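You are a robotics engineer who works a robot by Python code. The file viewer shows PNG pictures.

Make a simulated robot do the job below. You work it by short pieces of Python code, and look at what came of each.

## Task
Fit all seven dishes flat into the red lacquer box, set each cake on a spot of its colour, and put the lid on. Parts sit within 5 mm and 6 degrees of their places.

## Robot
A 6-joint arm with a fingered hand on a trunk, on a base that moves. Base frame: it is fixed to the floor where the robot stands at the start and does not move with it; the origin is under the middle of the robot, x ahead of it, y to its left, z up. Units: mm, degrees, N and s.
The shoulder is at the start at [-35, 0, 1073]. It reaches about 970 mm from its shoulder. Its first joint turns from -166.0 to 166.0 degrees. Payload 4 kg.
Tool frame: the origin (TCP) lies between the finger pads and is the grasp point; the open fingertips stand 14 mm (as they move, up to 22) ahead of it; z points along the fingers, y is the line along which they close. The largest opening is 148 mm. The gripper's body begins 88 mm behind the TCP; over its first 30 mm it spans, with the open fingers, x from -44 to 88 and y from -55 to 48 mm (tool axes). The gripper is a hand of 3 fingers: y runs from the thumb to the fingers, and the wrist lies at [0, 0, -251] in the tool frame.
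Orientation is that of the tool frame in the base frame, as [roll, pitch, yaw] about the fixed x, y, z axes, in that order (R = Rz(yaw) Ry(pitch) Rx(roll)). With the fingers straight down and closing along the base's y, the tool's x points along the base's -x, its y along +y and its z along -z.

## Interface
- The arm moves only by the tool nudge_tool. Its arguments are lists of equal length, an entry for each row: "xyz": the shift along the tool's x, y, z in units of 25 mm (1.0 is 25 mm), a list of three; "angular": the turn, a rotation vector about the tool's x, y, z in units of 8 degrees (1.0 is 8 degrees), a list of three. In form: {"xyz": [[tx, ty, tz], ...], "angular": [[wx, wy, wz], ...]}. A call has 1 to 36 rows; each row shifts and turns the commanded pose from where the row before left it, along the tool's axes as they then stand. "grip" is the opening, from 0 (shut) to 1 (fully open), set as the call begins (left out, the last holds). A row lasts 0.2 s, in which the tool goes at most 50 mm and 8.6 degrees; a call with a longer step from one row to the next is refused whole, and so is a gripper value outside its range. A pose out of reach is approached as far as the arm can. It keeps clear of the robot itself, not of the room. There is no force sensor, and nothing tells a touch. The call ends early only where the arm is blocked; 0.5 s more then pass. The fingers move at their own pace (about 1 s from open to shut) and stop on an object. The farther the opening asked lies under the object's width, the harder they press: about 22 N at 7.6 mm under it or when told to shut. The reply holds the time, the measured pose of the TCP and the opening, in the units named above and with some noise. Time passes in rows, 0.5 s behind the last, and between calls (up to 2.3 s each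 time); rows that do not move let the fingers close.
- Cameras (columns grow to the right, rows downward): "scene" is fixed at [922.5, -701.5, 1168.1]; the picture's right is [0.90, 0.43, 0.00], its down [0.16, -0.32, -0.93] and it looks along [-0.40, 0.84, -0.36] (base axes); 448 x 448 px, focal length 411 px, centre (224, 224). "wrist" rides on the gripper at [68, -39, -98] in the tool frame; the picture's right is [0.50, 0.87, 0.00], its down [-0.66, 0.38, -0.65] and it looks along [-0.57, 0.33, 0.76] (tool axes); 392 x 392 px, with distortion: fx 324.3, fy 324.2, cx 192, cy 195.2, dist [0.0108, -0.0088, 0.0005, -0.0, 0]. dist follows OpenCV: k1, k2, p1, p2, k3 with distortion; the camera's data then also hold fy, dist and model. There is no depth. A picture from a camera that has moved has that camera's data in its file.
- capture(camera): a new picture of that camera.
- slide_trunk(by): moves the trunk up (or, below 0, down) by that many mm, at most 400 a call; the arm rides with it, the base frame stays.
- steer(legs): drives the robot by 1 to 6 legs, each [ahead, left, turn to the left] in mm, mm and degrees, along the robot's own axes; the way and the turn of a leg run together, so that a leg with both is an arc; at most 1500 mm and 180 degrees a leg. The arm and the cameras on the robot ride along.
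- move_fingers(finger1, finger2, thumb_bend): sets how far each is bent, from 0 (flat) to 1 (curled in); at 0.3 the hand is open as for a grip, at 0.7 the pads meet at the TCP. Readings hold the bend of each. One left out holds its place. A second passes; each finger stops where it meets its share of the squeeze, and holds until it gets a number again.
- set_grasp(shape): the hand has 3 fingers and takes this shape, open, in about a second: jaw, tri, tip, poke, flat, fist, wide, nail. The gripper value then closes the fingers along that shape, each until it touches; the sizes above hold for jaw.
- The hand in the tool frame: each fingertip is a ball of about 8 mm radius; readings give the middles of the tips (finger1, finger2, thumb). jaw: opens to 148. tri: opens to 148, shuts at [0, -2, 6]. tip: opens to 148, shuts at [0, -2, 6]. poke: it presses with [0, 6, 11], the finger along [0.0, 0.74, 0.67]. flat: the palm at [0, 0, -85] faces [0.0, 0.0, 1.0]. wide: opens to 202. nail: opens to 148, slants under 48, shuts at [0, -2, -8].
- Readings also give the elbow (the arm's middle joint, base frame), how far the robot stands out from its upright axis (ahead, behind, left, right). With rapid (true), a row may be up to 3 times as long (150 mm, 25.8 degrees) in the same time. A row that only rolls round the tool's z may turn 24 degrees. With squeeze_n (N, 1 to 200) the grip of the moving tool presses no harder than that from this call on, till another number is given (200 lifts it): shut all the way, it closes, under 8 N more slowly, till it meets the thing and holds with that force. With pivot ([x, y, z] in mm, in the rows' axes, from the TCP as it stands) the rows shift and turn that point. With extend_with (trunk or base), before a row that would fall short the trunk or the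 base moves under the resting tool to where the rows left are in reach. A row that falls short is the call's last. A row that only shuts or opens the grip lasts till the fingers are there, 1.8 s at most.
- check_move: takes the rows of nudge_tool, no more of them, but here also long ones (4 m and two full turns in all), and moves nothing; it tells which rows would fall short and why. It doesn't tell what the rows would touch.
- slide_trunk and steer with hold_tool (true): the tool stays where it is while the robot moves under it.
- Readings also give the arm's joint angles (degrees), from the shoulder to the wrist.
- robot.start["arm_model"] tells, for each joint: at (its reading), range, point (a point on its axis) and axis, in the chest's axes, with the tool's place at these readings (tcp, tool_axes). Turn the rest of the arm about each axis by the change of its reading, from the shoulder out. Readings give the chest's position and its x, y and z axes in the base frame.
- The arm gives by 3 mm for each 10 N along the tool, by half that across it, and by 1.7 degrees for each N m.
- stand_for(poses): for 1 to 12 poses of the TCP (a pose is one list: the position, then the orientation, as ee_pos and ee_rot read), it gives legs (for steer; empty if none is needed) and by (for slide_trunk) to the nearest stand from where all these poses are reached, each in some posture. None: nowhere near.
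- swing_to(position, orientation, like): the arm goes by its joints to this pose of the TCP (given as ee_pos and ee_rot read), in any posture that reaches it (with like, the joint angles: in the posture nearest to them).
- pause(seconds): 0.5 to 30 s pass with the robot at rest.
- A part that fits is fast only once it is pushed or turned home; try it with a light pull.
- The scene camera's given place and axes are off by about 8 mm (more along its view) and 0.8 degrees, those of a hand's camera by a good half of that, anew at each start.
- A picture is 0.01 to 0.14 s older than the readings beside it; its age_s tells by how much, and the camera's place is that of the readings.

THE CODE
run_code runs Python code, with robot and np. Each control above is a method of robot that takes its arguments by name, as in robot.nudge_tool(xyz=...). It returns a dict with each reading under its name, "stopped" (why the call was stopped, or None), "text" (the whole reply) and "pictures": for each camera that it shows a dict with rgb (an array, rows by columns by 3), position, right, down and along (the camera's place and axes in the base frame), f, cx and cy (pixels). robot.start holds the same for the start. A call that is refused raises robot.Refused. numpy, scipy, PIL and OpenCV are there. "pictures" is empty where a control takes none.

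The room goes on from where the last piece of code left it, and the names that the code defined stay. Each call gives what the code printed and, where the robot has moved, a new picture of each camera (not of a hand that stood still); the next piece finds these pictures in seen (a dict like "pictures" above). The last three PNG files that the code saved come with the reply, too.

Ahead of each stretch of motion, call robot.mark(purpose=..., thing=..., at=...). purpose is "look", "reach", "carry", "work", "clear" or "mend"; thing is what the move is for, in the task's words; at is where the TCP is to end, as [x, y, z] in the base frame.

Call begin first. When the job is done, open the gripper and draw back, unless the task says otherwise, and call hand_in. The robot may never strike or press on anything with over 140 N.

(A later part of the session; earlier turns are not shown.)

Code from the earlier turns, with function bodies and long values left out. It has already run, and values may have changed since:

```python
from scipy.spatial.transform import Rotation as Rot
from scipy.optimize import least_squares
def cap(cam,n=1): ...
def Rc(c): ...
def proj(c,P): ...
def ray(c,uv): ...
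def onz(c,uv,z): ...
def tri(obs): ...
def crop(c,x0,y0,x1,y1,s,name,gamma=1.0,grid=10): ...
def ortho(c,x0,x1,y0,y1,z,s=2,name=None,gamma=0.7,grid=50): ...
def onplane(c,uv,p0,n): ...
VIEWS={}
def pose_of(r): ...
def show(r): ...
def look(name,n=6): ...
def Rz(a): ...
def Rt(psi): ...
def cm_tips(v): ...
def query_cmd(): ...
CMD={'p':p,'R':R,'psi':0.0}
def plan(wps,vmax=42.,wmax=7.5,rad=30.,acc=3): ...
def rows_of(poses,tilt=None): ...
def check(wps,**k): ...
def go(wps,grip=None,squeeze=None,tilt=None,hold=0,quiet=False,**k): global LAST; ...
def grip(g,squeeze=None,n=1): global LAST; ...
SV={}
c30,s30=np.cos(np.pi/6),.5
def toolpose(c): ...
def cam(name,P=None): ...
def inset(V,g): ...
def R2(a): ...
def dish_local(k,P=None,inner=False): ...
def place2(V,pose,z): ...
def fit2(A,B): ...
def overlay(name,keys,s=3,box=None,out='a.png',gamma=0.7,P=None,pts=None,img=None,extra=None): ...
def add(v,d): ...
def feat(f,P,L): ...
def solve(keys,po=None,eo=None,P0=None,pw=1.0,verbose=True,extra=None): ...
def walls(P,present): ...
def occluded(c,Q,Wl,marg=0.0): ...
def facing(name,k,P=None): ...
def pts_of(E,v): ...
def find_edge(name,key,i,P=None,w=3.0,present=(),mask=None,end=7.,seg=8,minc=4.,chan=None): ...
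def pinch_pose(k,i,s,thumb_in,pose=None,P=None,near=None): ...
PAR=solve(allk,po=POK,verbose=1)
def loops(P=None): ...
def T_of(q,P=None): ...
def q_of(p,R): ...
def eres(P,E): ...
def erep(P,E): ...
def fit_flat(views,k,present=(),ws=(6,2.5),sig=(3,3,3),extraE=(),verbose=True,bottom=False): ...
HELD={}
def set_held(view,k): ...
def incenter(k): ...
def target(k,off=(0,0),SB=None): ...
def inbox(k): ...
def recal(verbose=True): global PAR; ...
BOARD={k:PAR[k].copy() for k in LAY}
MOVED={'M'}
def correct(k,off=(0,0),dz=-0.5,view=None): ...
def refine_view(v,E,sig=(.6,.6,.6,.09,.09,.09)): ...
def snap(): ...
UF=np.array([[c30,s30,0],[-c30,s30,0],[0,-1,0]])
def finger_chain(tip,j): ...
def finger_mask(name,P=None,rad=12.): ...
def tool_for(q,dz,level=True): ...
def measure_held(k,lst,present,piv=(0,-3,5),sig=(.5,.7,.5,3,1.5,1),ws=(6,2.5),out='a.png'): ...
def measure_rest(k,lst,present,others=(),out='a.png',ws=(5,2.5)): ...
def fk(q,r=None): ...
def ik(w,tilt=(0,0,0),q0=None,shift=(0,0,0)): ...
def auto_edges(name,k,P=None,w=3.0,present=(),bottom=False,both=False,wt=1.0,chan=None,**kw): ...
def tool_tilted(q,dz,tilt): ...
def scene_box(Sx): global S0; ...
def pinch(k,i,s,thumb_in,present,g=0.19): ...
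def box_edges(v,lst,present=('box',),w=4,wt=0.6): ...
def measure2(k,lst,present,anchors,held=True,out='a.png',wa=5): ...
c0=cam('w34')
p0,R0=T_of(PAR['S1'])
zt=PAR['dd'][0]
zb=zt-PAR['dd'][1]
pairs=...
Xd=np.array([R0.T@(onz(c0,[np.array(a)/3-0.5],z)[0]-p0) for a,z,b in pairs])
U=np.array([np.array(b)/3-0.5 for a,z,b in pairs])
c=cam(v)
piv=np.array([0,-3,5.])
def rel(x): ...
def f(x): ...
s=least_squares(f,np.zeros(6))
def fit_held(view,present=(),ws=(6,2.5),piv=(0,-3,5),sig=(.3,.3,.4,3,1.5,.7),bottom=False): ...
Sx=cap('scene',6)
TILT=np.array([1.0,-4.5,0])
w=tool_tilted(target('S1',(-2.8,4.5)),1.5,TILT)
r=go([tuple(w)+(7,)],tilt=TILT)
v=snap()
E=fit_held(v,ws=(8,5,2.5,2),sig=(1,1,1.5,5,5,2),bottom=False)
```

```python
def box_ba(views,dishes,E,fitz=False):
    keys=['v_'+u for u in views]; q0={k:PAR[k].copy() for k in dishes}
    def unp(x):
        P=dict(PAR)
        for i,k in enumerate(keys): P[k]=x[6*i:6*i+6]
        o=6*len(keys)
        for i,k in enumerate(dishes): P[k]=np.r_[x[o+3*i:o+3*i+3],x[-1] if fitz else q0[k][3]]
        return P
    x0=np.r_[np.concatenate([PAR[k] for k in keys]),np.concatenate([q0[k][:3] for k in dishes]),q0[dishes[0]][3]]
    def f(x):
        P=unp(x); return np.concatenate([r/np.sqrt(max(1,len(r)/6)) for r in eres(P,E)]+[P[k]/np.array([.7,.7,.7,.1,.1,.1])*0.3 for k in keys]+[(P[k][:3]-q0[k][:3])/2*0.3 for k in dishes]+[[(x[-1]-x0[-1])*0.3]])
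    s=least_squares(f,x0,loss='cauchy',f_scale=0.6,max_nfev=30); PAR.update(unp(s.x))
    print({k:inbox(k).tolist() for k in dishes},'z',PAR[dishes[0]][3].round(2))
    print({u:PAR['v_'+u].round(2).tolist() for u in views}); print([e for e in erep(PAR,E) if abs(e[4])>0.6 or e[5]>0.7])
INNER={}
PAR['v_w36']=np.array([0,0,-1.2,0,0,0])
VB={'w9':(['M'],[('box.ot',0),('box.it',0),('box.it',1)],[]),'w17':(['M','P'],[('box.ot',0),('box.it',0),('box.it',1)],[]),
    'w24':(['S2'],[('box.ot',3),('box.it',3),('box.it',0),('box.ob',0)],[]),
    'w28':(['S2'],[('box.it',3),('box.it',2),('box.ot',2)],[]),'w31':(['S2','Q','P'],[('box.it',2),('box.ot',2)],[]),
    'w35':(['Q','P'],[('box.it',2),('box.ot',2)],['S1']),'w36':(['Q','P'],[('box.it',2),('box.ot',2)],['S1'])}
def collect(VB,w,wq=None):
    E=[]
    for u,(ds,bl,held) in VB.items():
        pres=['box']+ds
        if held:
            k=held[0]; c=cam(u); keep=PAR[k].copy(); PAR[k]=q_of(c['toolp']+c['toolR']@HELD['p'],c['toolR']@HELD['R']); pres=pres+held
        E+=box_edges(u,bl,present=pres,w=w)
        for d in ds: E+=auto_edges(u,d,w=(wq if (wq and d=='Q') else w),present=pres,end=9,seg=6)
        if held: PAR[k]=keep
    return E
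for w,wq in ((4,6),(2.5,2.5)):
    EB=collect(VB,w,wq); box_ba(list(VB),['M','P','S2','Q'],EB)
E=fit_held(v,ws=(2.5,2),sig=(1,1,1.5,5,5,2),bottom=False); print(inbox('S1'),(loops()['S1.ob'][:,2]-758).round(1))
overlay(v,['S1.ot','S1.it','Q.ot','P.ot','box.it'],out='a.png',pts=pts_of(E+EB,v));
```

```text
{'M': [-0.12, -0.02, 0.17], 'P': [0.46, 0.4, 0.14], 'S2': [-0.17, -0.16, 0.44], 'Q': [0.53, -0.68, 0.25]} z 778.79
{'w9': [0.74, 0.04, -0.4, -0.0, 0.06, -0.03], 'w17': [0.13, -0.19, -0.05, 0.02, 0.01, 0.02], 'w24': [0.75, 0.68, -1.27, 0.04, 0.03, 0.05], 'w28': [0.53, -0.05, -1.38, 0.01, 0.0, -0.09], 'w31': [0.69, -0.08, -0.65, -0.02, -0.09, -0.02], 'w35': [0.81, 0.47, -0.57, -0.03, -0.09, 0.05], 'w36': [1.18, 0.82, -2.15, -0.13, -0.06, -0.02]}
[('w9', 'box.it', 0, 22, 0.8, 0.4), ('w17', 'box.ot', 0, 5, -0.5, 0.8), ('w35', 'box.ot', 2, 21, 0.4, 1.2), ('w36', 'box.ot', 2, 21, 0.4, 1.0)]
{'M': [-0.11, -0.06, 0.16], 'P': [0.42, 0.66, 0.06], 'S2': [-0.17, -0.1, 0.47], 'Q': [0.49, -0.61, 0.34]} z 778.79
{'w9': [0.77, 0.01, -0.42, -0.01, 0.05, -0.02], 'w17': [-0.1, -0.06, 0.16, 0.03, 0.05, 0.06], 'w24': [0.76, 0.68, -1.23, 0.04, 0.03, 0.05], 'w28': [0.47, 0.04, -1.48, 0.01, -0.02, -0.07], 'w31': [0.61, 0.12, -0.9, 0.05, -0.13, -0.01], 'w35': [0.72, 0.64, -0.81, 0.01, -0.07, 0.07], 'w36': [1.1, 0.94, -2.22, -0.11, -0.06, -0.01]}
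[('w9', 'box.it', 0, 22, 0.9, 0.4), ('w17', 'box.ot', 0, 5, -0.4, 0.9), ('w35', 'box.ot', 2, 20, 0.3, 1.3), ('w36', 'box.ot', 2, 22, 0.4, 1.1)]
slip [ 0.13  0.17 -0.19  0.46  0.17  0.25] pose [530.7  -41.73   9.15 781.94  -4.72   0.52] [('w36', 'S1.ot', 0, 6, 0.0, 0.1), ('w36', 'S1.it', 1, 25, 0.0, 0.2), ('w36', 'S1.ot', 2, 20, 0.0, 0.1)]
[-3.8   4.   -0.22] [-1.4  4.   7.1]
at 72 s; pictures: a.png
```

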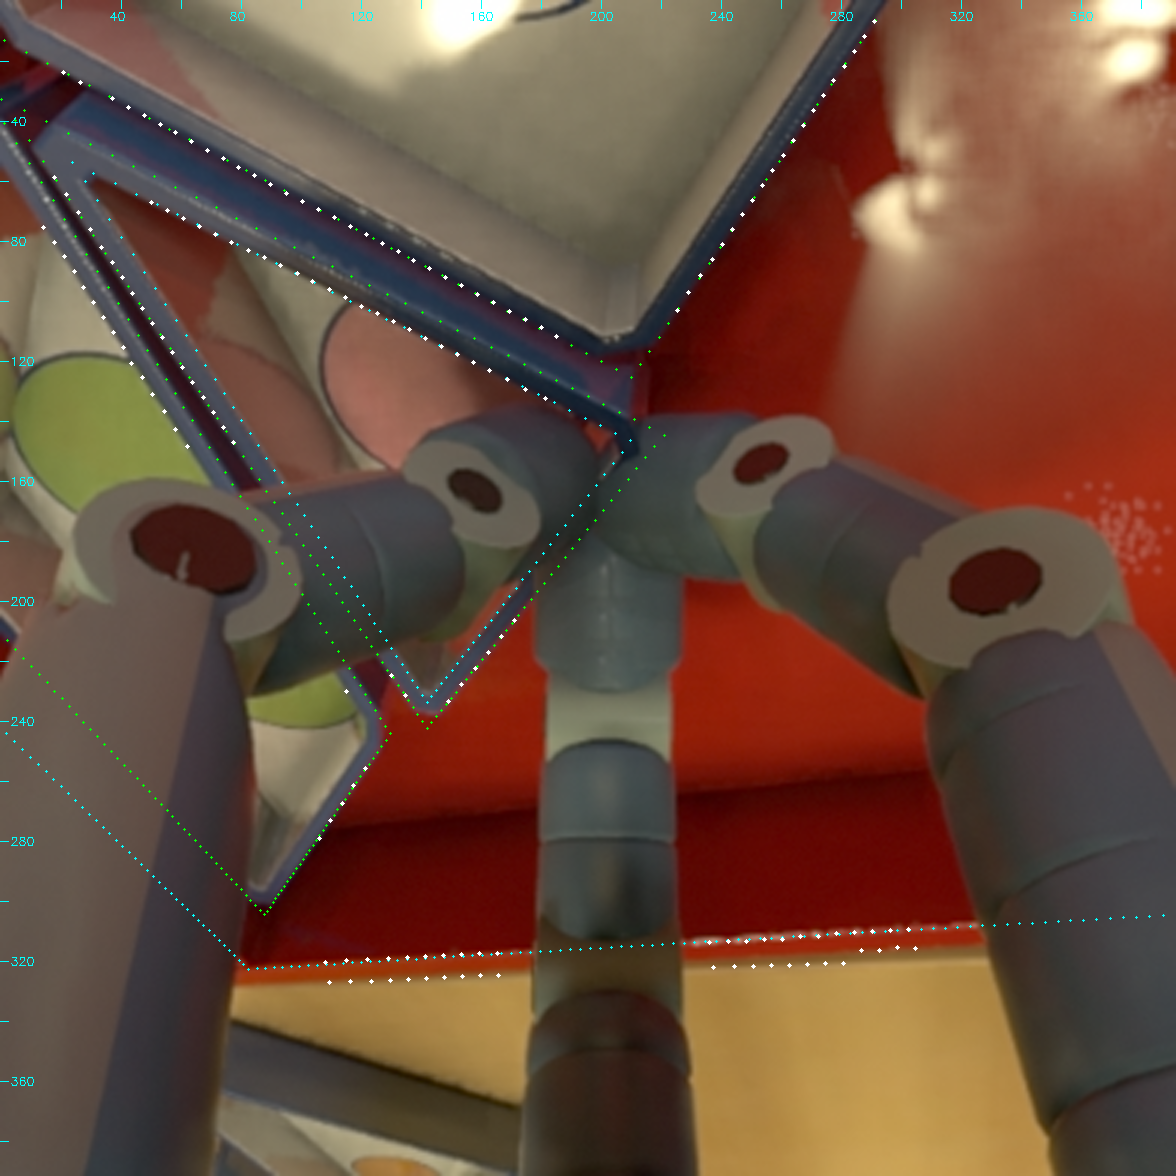

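```python
w=correct('S1',off=(0.3,-0.1),view=v,dz=0.6)
r=go([w+(2.5,)],acc=2,tilt=TILT); print(r['fingertips'])
v=snap()
E=fit_held(v,ws=(6,4,2.5,2),sig=(1,1,1.5,5,5,2),bottom=False)
PRES=['box','M','P','S2','Q','S1']; INNER={}
for wb in (4,2.5):
    En=box_edges(v,[('box.it',2)],present=PRES,w=wb)+auto_edges(v,'Q',w=wb,present=PRES,end=9,seg=6)+auto_edges(v,'P',w=wb,present=PRES,end=9,seg=6); refine_view(v,En,sig=(1,1,1,.1,.1,.1))
c=cam(v); PAR['S1']=q_of(c['toolp']+c['toolR']@HELD['p'],c['toolR']@HELD['R'])
print(inbox('S1'),(loops()['S1.ob'][:,2]-758).round(1))
overlay(v,['S1.ot','S1.it','Q.ot','P.ot','box.it'],out='a.png',pts=pts_of(E+En,v));
```

```text
correction [ 4.68 -3.48] -2.57 0.22
t 73.3 rows 4 stopped None pos [508.6 -35.7 783.4] err [0.9 0.  0.2] rot err [ 0.21 -0.04 -0.01] open 4.6 q [6.4, 24.2, 0.0, 133.2, 18.0, 9.0, -167.2]
[[5.2, 3.1, 5.4], [-5.2, 3.2, 5.3], [-0.3, -9.7, 4.4]]
view w37
slip [ 1.29 -0.57 -1.78 -0.5  -1.68 -1.97] pose [536.05 -45.19  11.11 782.19  -3.07  -0.17] [('w37', 'S1.ot', 0, 6, 0.1, 0.1), ('w37', 'S1.it', 1, 26, 0.1, 0.2), ('w37', 'S1.ot', 2, 15, -0.2, 0.7)]
view [-0.12 -0.28 -0.55 -0.03 -0.1   0.07] [('w37', 'box.it', 2, 22, 0.1, 0.4), ('w37', 'Q.ot', 0, 22, -0.1, 0.1), ('w37', 'Q.ot', 3, 18, -0.0, 0.1), ('w37', 'P.ot', 2, 8, 0.0, 0.2), ('w37', 'P.it', 3, 15, 0.0, 0.1)]
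view [-0.12 -0.27 -0.56 -0.03 -0.1   0.07] [('w37', 'box.it', 2, 22, 0.1, 0.4), ('w37', 'Q.ot', 0, 23, -0.0, 0.1), ('w37', 'Q.ot', 3, 17, 0.0, 0.1), ('w37', 'P.ot', 2, 8, 0.0, 0.2), ('w37', 'P.it', 3, 15, 0.0, 0.1)]
[ 0.77 -0.51  1.8 ] [-0.   3.2  5.7]
at 73 s; pictures: scene, wrist, a.png
```

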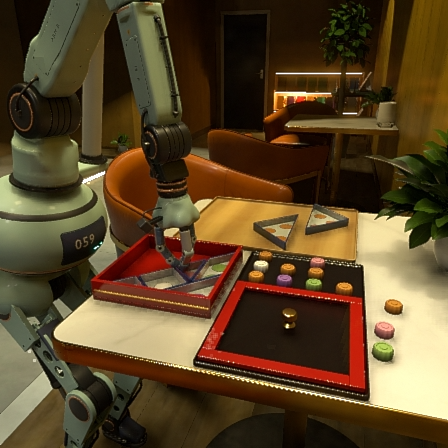

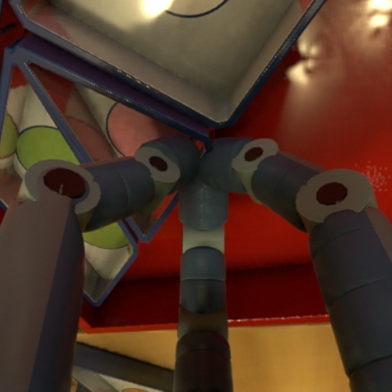

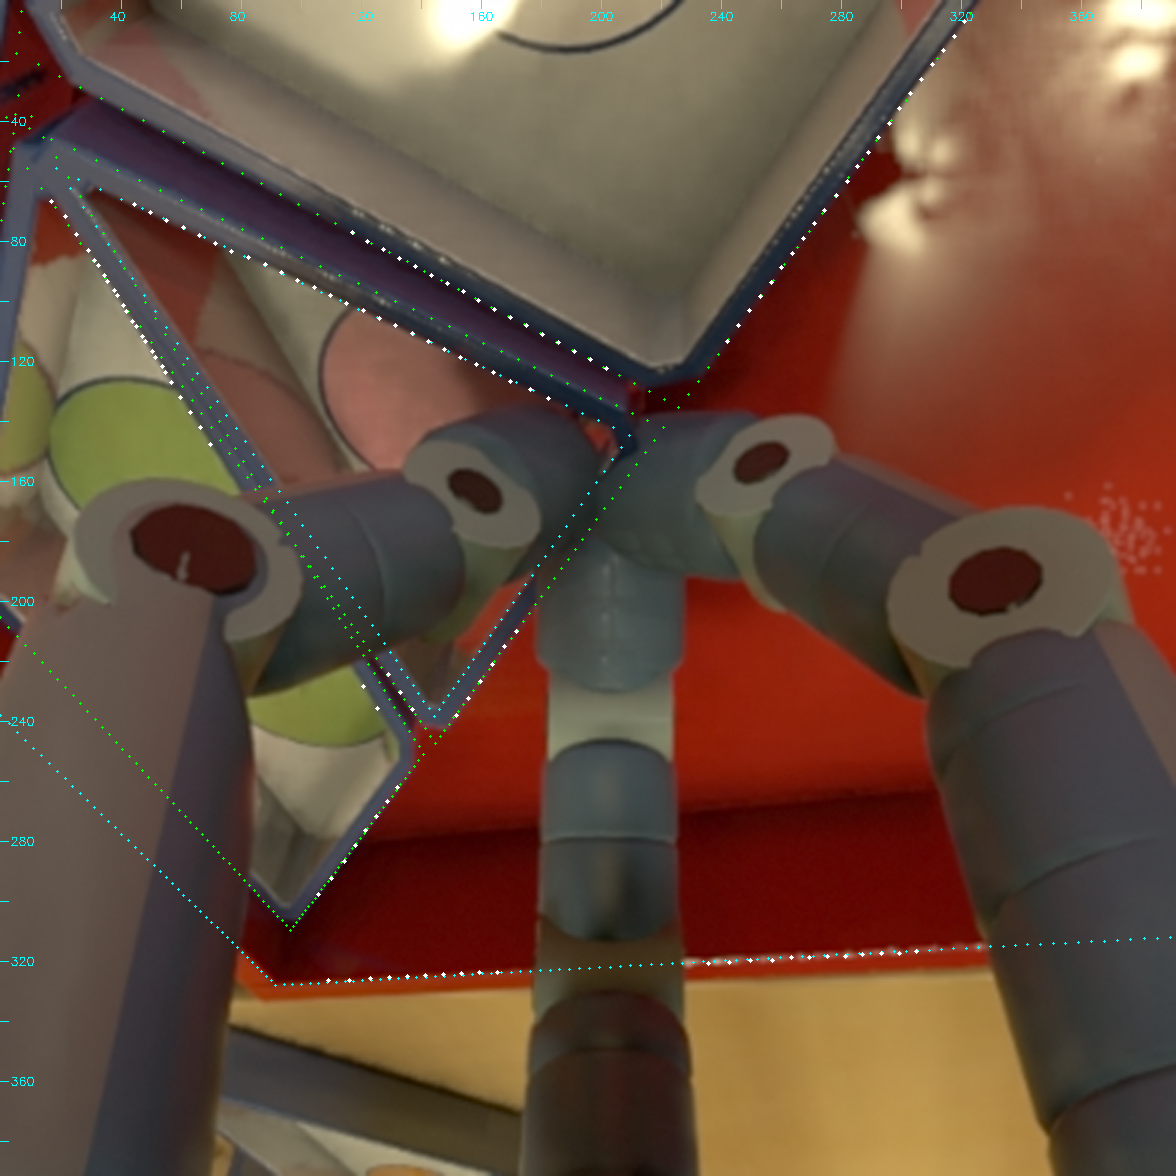

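```python
p=CMD['p']; r=go([(p[0]-0.3,p[1],p[2]-2.0,CMD['psi']-0.4,2)],acc=1,tilt=TILT)
robot.mark(purpose='clear',thing='second small triangle dish',at=[CMD['p'][0],CMD['p'][1],830])
r=grip(0.17)
v=snap(); PAR['S1']=np.r_[target('S1'),778.79]
for wb in (4,2.5):
    En=box_edges(v,[('box.it',2)],present=PRES,w=wb)+auto_edges(v,'Q',w=wb,present=PRES,end=9,seg=6)+auto_edges(v,'P',w=wb,present=PRES,end=9,seg=6); refine_view(v,En,sig=(1,1,1,.1,.1,.1))
E=fit_flat([v],'S1',present=PRES,ws=(5,3,2),sig=(2,2,2)); print(inbox('S1'))
overlay(v,['S1.ot','S1.it','Q.ot','P.ot','box.it'],out='a.png',pts=pts_of(E+En,v));
```

```text
t 73.9 rows 2 stopped None pos [508.6 -36.7 782.6] err [ 1.2 -1.   1.4] rot err [ 0.19 -0.19  0.48] open 4.5 q [6.5, 24.5, 0.0, 133.4, 19.1, 8.5, -168.4]
t 75.2 grip: open 25.1 tips [[17.1, 10.5, 5.9], [-18.0, 9.5, 6.4], [-0.5, -21.1, 6.2]] err [-0.  -1.2  0.1] [ 0.18 -0.05 -0.01] None
view w38
view [ 0.75  0.34 -1.12 -0.   -0.03  0.04] [('w38', 'box.it', 2, 28, -0.1, 0.4), ('w38', 'Q.ot', 0, 23, -0.0, 0.1), ('w38', 'Q.ot', 3, 19, -0.0, 0.1), ('w38', 'P.ot', 2, 9, 0.1, 0.2), ('w38', 'P.it', 3, 15, -0.0, 0.1)]
view [ 0.75  0.35 -1.13 -0.   -0.03  0.04] [('w38', 'box.it', 2, 28, -0.2, 0.4), ('w38', 'Q.ot', 0, 24, -0.0, 0.1), ('w38', 'Q.ot', 3, 20, -0.0, 0.1), ('w38', 'P.ot', 2, 9, 0.0, 0.2), ('w38', 'P.it', 3, 15, -0.0, 0.1)]
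S1 [536.03 -45.58  11.08 778.79] moved [ 0.93 -0.53  1.7 ] [('w38', 'S1.ot', 0, 8, -0.1, 0.2), ('w38', 'S1.it', 1, 13, -0.1, 0.2), ('w38', 'S1.ot', 2, 5, -0.2, 0.0)]
[ 0.83 -0.68  1.7 ]
at 75 s; pictures: scene, wrist, a.png
```

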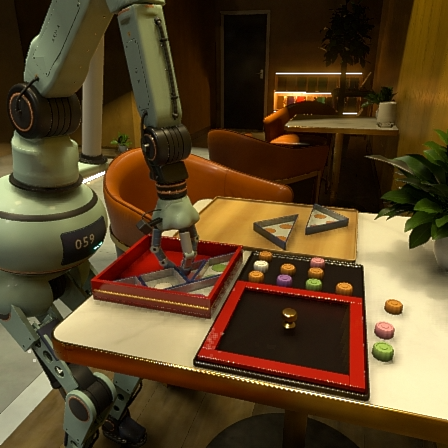

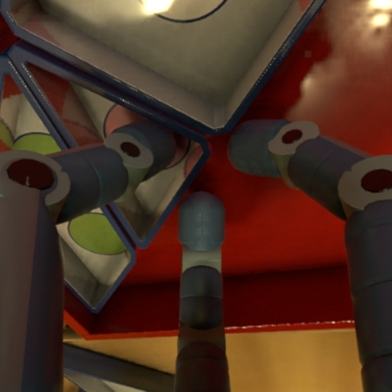

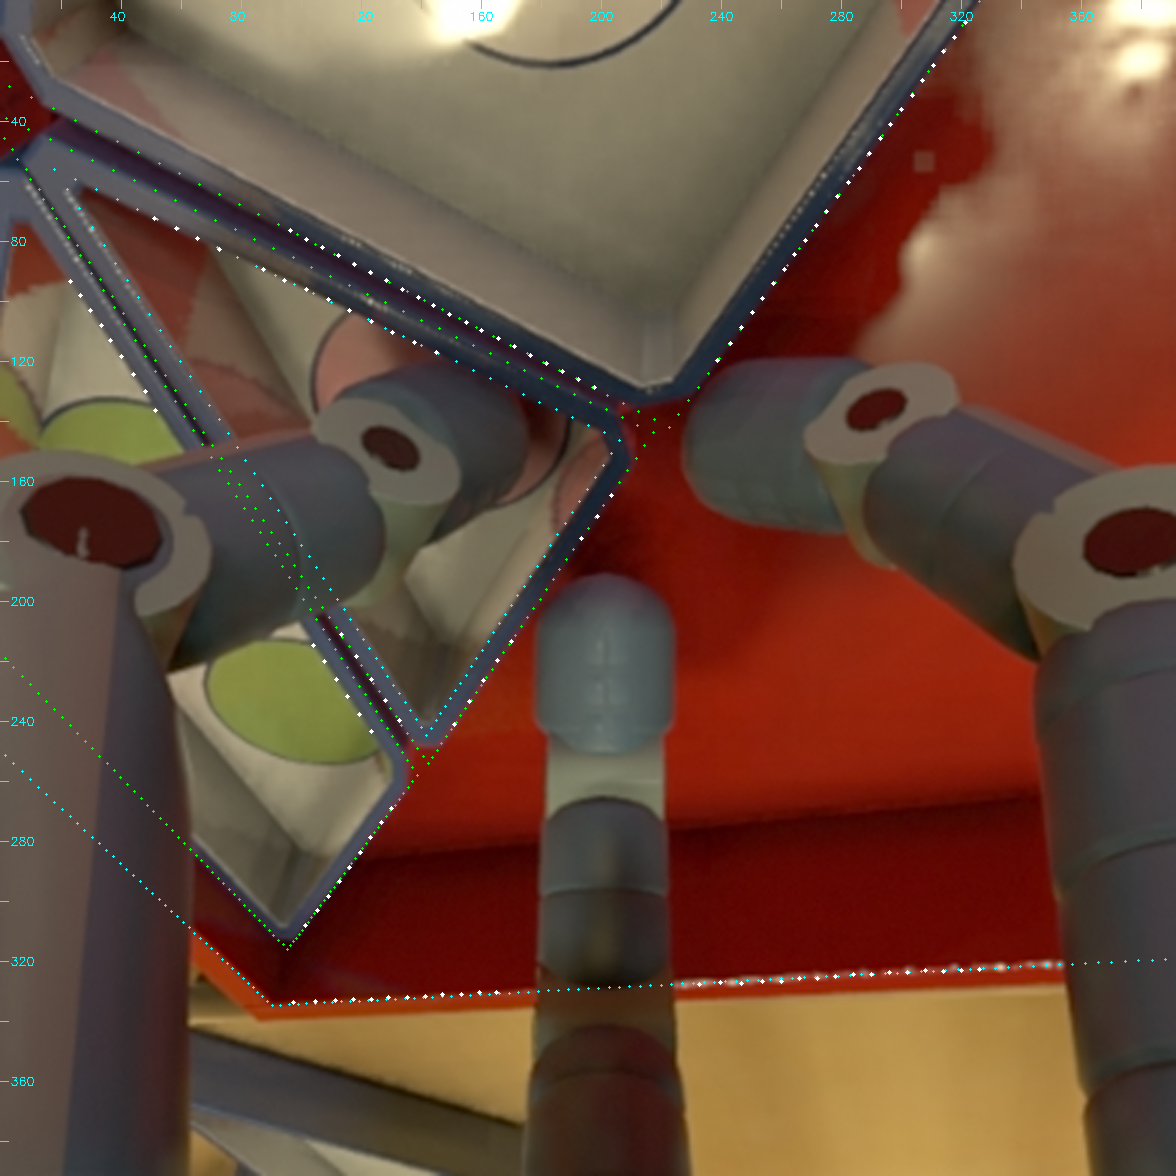

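```python
p=CMD['p']; r=go([(p[0],p[1],815,CMD['psi'],20)],tilt=TILT*0.5,acc=2)
vtop=snap()
def inside_pose(k,az_off,pose=None,near=0):
    pose=PAR[k] if pose is None else pose
    V=place2(dish_local(k,None,True),pose,0)[:,:2]; apex=V[1]; mid=(V[0]+V[2])/2; H=np.linalg.norm(apex-mid); u=(apex-mid)/H
    rr=(H-11.3-8)/1.5; psi=np.degrees(np.arctan2(u[1],u[0]))-az_off; psi=(psi-near+180)%360-180+near
    return mid+u*(8+rr/2),psi,rr
xy,psi,rr=inside_pose('L2',30); print(xy,psi,rr,ik([xy[0],xy[1],776,psi]))
robot.mark(purpose='reach',thing='large triangle dish',at=[xy[0],xy[1],776])
r=go([(p[0]+10,p[1]+25,845,CMD['psi']-5,35),(xy[0],xy[1],840,psi,44)],rad=30,grip=0.486); print(r['fingertips'])
v=snap(); E=fit_flat([v],'L2',present=['L2','L1'],ws=(5,2.5)); overlay(v,['L1','L2'],out='a.png',pts=pts_of(E,v)); overlay(vtop,['M.ot','P.ot','S1.ot','S2.ot','Q.ot','box.it'],out='b.png');
Sx=cap('scene',6); crop(Sx,270,120,390,250,8,'c.png',0.6);
```

```text
t 76.2 rows 3 stopped None pos [507.3 -35.3 816.8] err [-0.1  0.4  1.8] rot err [-0.34 -0.01 -0.15] open 25.5 q [5.7, 19.4, 0.0, 132.1, 4.8, 16.7, -152.8]
view w39
[707.80544656 394.47550228] -22.229040787411634 54.51909101362555 (array([-34.8,  64.7,   0. ,  43.9,  -6.2,  63.5, -30.8]), 0.0)
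t 79.4 rows 14 stopped None pos [706.7 395.6 839.6] err [-1.1  1.1 -0.4] rot err [-0.04 -0.09  0.23] open 71.3 q [-35.6, 58.7, 0.0, 45.6, -6.2, 67.9, -30.7]
[[37.5, 22.1, 5.9], [-38.8, 22.7, 7.5], [-0.6, -43.9, 5.5]]
view w40
L2 [706.73 395.31   7.93] moved [1.2  1.14 0.16] [('w40', 'L2.ot', 0, 17, -0.4, 0.0), ('w40', 'L2.ot', 1, 16, -0.6, 0.7), ('w40', 'L2.it', 2, 47, -0.1, 0.1)]
at 79 s; pictures: scene, wrist, a.png, b.png, c.png
```

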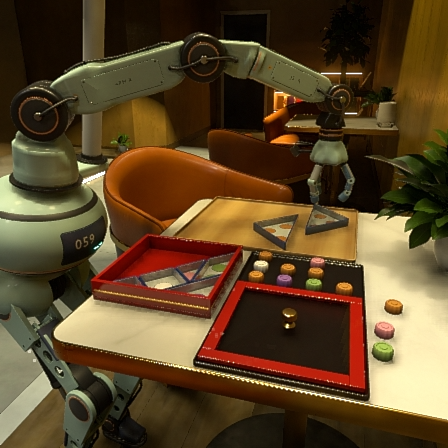

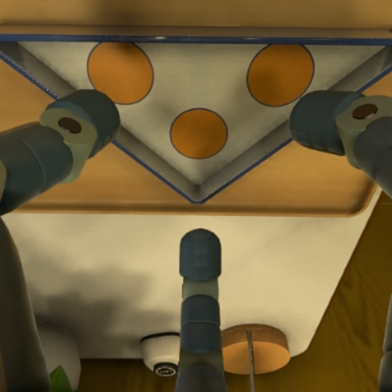

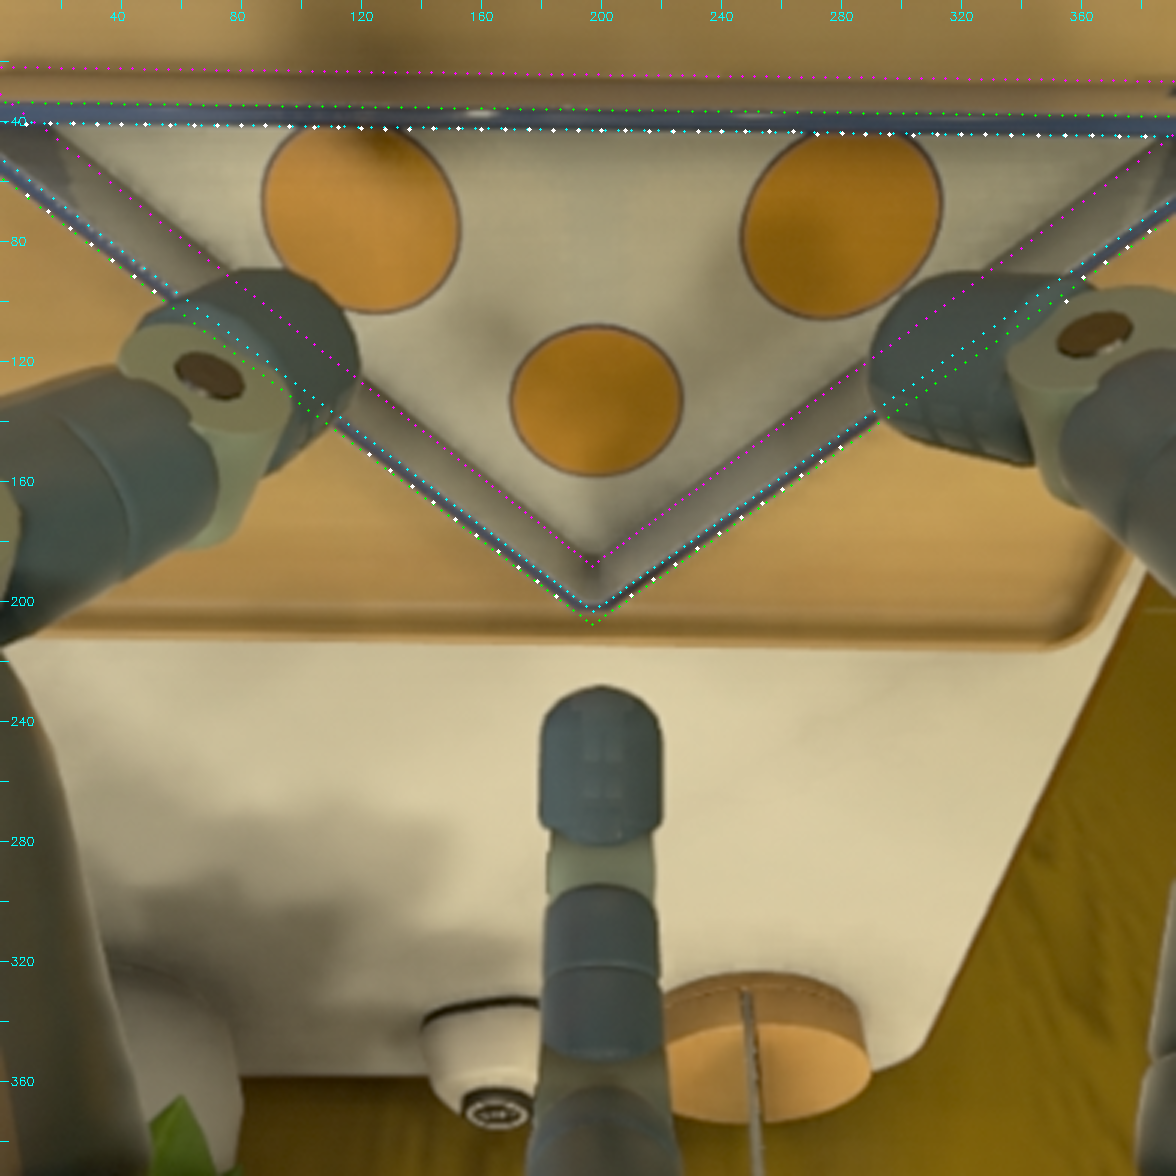

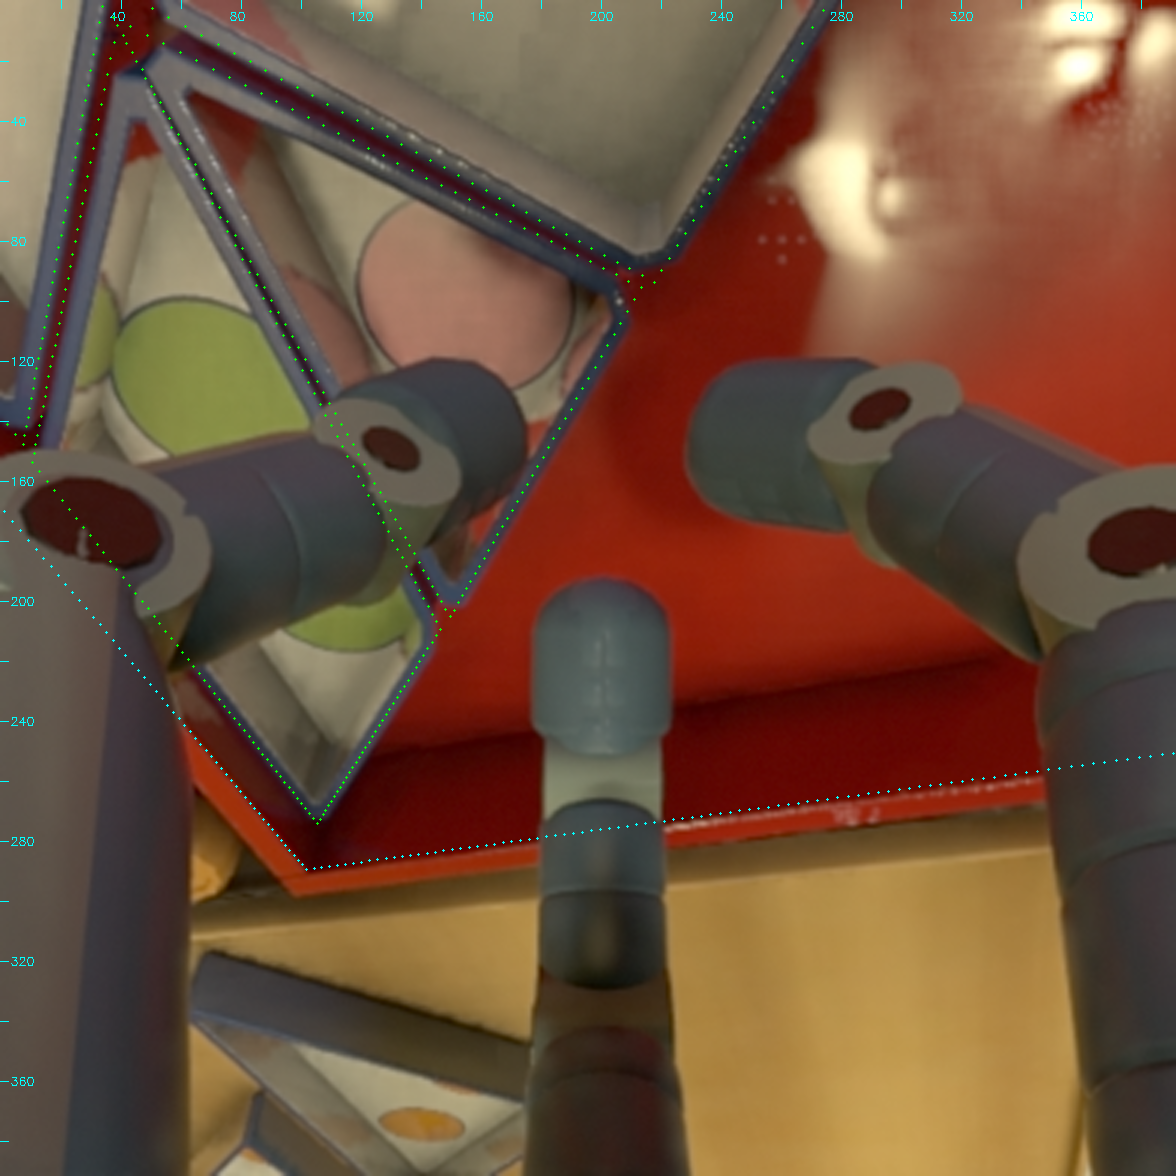

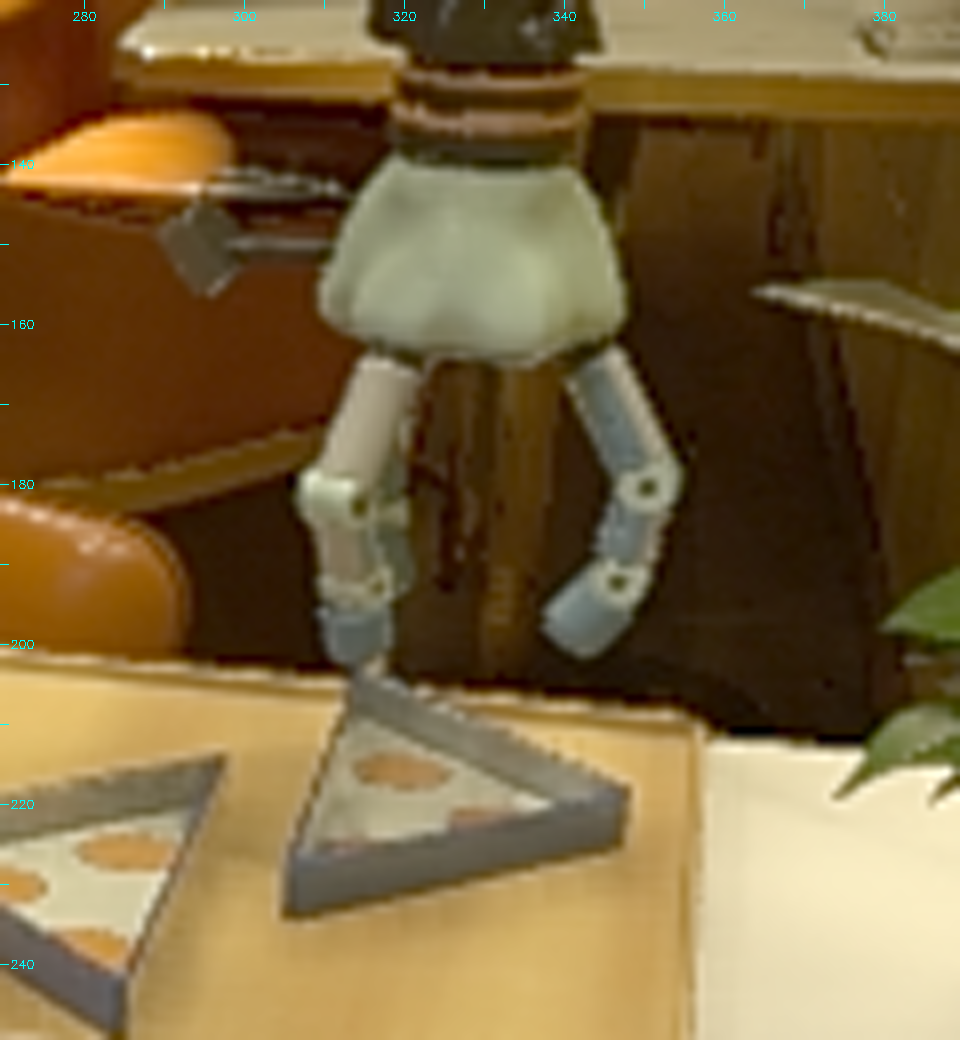

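```python
def tool_plane(u,uv,p0,n):
    c=cam(u); P=onplane(c,[uv],c['toolp']+c['toolR']@np.array(p0,float),c['toolR']@np.array(n,float))[0]; return c['toolR'].T@(P-c['toolp'])
for u,uv,uv1 in (('w40',(69.5,124.7),None),('w3',(102,137.5),(3,171)),('w4',(121.5,145.7),(19,175)),('w18',(123.5,146.3),(22,172)),('w25',(138.7,152.3),(41.5,176)),('w5',(157,162),(65,183)),('w20',(160.5,162.5),(72,184))):
    t=VIEWS[u]['tips'][2]; J=tool_plane(u,uv,(9.5,0,0),(1,0,0)); s='' if uv1 is None else tool_plane(u,uv1,(10.5,0,0),(1,0,0)).round(1)
    print(u,'tip',t,'J2',J.round(1),'J1',s,'slant',np.degrees(np.arctan2(t[1]-J[1],t[2]-J[2])).round(0),'len',np.hypot(t[1]-J[1],t[2]-J[2]).round(1))
c=cam('w40'); u=c['toolR']@UF[1]; n=np.cross(u,[0,0,1]); sc=cam('scene'); n*=np.sign((sc['position']-c['toolp'])@n)
for uv,off in (((343.5,165),0),((350.3,180.3),10),((346.7,192),9.5),((341.5,197.7),0),((340,199.3),0)):
    q=onplane(sc,[uv],c['toolp']+off*n,n)[0]-c['toolp']; print(uv,(q@u).round(1),(-q[2]).round(1))
print(r['text'])
```

```text
w40 tip [-0.6, -43.9, 5.5] J2 [  9.5 -49.8 -16.8] J1  slant 15.0 len 23.0
w3 tip [0.4, -30.1, 6.1] J2 [  9.5 -40.5 -15.7] J1 [ 10.5 -56.1 -43.7] slant 26.0 len 24.2
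w4 tip [0.3, -23.9, 6.6] J2 [  9.5 -34.5 -15.3] J1 [ 10.5 -53.2 -43.1] slant 26.0 len 24.4
w18 tip [0.1, -22.8, 6.3] J2 [  9.5 -33.9 -15.1] J1 [ 10.5 -53.  -42. ] slant 27.0 len 24.2
w25 tip [0.1, -17.7, 6.0] J2 [  9.5 -29.1 -14.6] J1 [ 10.5 -49.3 -40.9] slant 29.0 len 23.5
w5 tip [0.1, -10.2, 4.8] J2 [  9.5 -22.8 -15.2] J1 [ 10.5 -44.2 -40.2] slant 32.0 len 23.6
w20 tip [0.2, -8.6, 6.1] J2 [  9.5 -21.6 -14.6] J1 [ 10.5 -42.8 -39.6] slant 32.0 len 24.5
(343.5, 165) 41.2 -82.5
(350.3, 180.3) 62.6 -45.3
(346.7, 192) 56.9 -12.7
(341.5, 197.7) 45.0 7.2
(340, 199.3) 41.6 12.1
time_s: 79.4
ee_pos: [706.7, 395.6, 839.6]
ee_rot: [-180.0, 0.1, 158.0]
opening: 71.3
shape: jaw
bend: [0.51, 0.51, 0.51]
fingertips: [[37.5, 22.1, 5.9], [-38.8, 22.7, 7.5], [-0.6, -43.9, 5.5]]
joint angles: [-35.6, 58.7, 0.0, 45.6, -6.2, 67.9, -30.7]
elbow: [439.3, 193.7, 1181.4]
joints allow a turn about the tool's z of: [200.0, -140.0]
trunk travel left (down, up): [-225.0, 92.0]
robot x, y, heading: [173.7, 1.6, -0.5]
stands out: [610.0, 302.0, 463.0, 260.0]
chest position: [105.8, 0.5, 1077.5]
chest axes: [[0.9857, -0.0038, -0.1687], [0.0039, 1.0, 0.0], [0.1687, -0.0007, 0.9857]]
at 79 s; pictures: none, as the robot has not moved
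```

```python
n1=np.array([s30,-c30,0])
for u,uv in (('w40',(364.5,110.8)),('w3',(309.5,129)),('w4',(305,130.5)),('w18',(299,132.3)),('w25',(284.5,139.3)),('w5',(255.5,152.7))):
    t=np.array(VIEWS[u]['tips'][0]); J=tool_plane(u,uv,n1*9.5,n1); rj=J@UF[0]; rt=t@UF[0]
    print(u,'tip r',rt.round(1),t[2],'J2',rj.round(1),J[2].round(1),'slant',np.degrees(np.arctan2(rj-rt,t[2]-J[2])).round(0),'len',np.hypot(rj-rt,t[2]-J[2]).round(1))
crop(Sx,300,160,360,210,18,'a.png',0.6); crop(SV['w2'],130,110,220,185,12,'b.png',0.6);
```

```text
w40 tip r 43.5 5.9 J2 56.4 -13.2 slant 34.0 len 23.0
w3 tip r 25.1 5.8 J2 41.6 -10.5 slant 45.0 len 23.1
w4 tip r 23.5 5.5 J2 40.2 -10.3 slant 47.0 len 23.0
w18 tip r 22.3 5.9 J2 38.5 -9.8 slant 46.0 len 22.6
w25 tip r 17.2 6.1 J2 33.8 -10.1 slant 46.0 len 23.2
w5 tip r 6.8 4.9 J2 24.1 -10.5 slant 48.0 len 23.2
at 79 s; pictures: a.png, b.png
```

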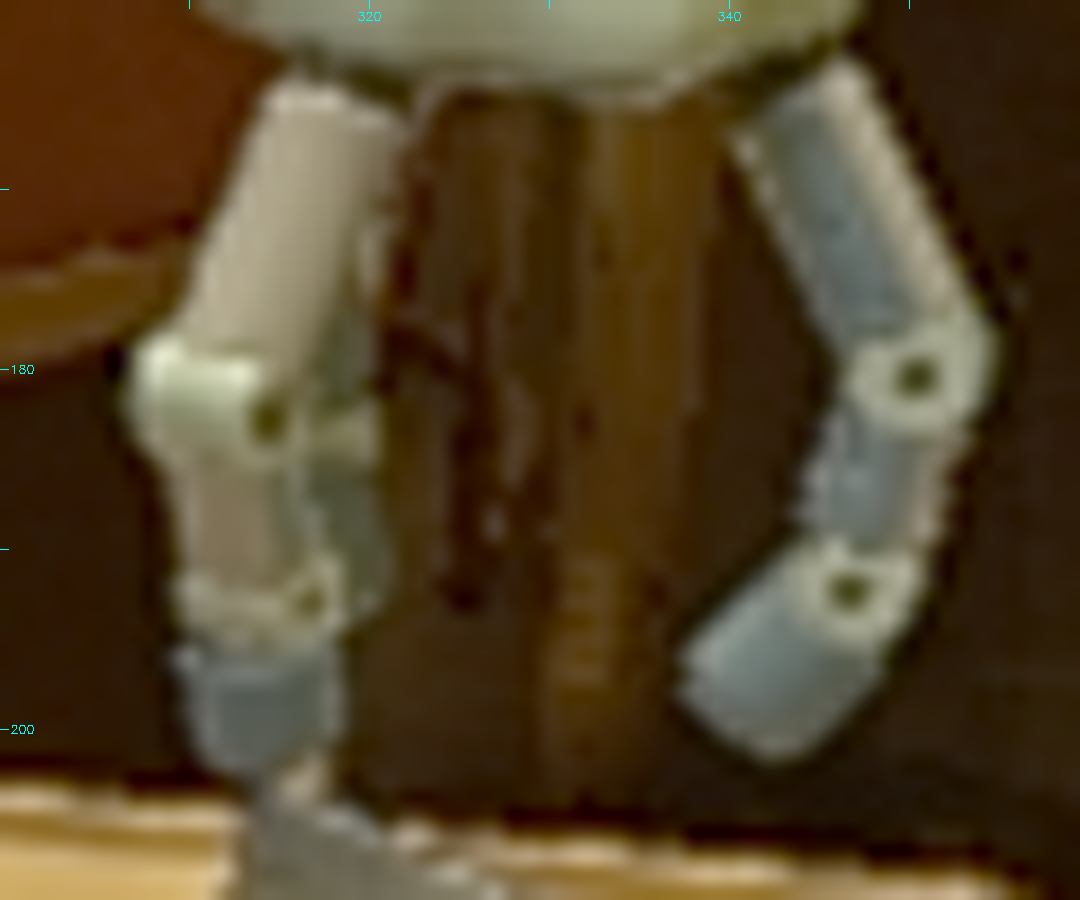

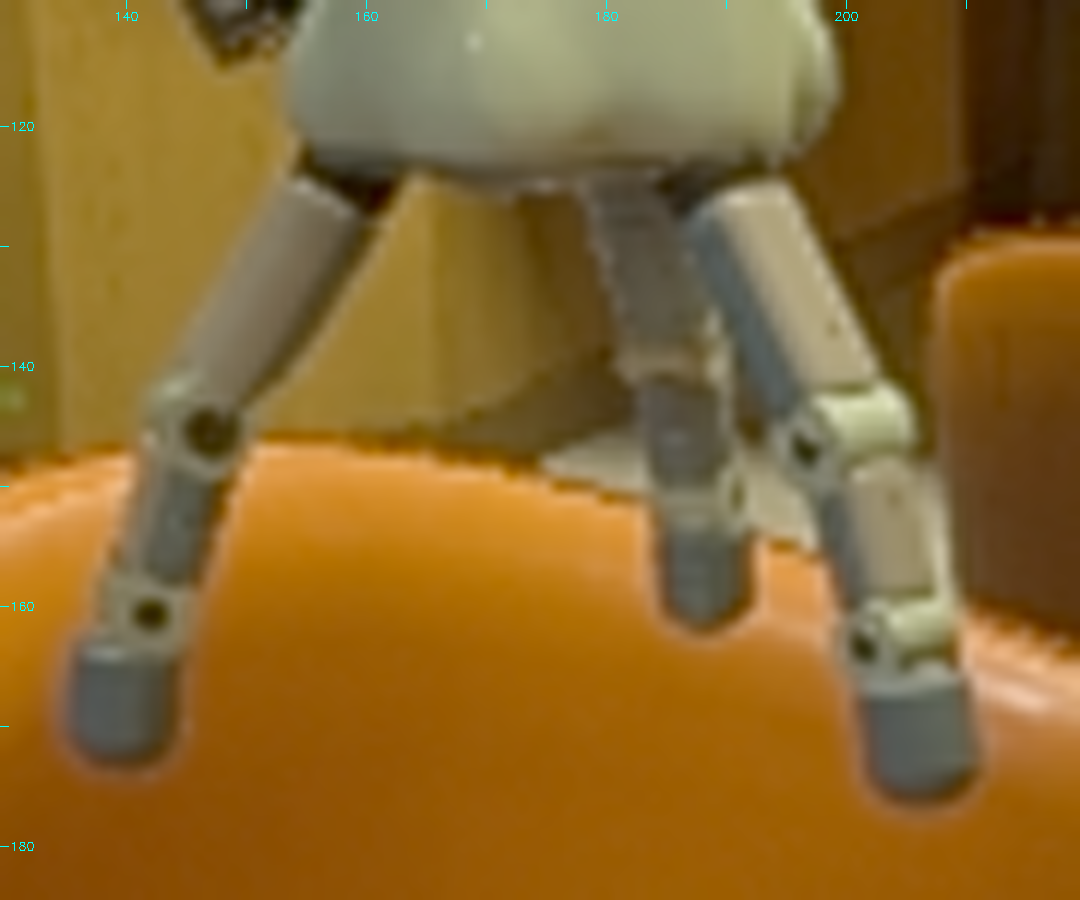

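```python
BOARD['L2']=PAR['L2'].copy(); V_L2b=v
xy,psi,rr=inside_pose('L2',30,near=-22); u=np.array([np.cos(np.radians(psi+30)),np.sin(np.radians(psi+30))]); xy=xy-0.5*u
r=go([(xy[0],xy[1],800,psi,25),(xy[0],xy[1],775.8,psi,12)],rad=8)
v=snap(); E=fit_flat([v],'L2',present=['L2'],ws=(5,2.5)); c=cam(v); print('offset',c['toolR'].T@(np.r_[inside_pose('L2',30)[0],776]-c['toolp']))
overlay(v,['L2'],out='b.png',pts=pts_of(E,v))
r=grip(0.665)
v2=snap(); E=fit_flat([v2],'L2',present=['L2'],ws=(7,4,2.5)); set_held(v2,'L2'); MOVED.add('L2')
print([round(float(np.array(t)@UF[j]),1) for j,t in enumerate(r['fingertips'])])
overlay(v2,['L2'],out='a.png',pts=pts_of(E,v2));
```

```text
t 81.1 rows 6 stopped None pos [707.4 394.9 775. ] err [-1.1 -0.7 -0.8] rot err [-0.04 -0.09  0.17] open 71.3 q [-35.0, 64.6, 0.0, 44.4, -6.4, 63.0, -30.8]
view w41
L2 [707.23 395.38   7.89] moved [ 0.49  0.08 -0.04] [('w41', 'L2.ot', 0, 18, 0.0, 0.0), ('w41', 'L2.ot', 1, 19, 0.0, 0.0), ('w41', 'L2.it', 2, 25, 0.1, 0.1)]
offset [-2.76893867 -0.01613456 -1.45672053]
t 84.0 grip: open 94.8 tips [[49.3, 29.5, 6.8], [-43.2, 24.4, 5.0], [0.3, -55.5, 5.1]] err [-1.3  1.1 -0.5] [ 0.13 -0.48  0.27] None
view w42
L2 [702.66 395.02   8.78] moved [-4.57 -0.36  0.89] [('w42', 'L2.ot', 0, 20, -0.3, 0.0), ('w42', 'L2.ot', 1, 21, -0.3, 0.0), ('w42', 'L2.it', 2, 27, -0.1, 0.2)]
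held at [ 1.8  -3.03 -0.57]
[57.4, 49.6, 55.5]
at 84 s; pictures: scene, wrist, b.png, a.png
```

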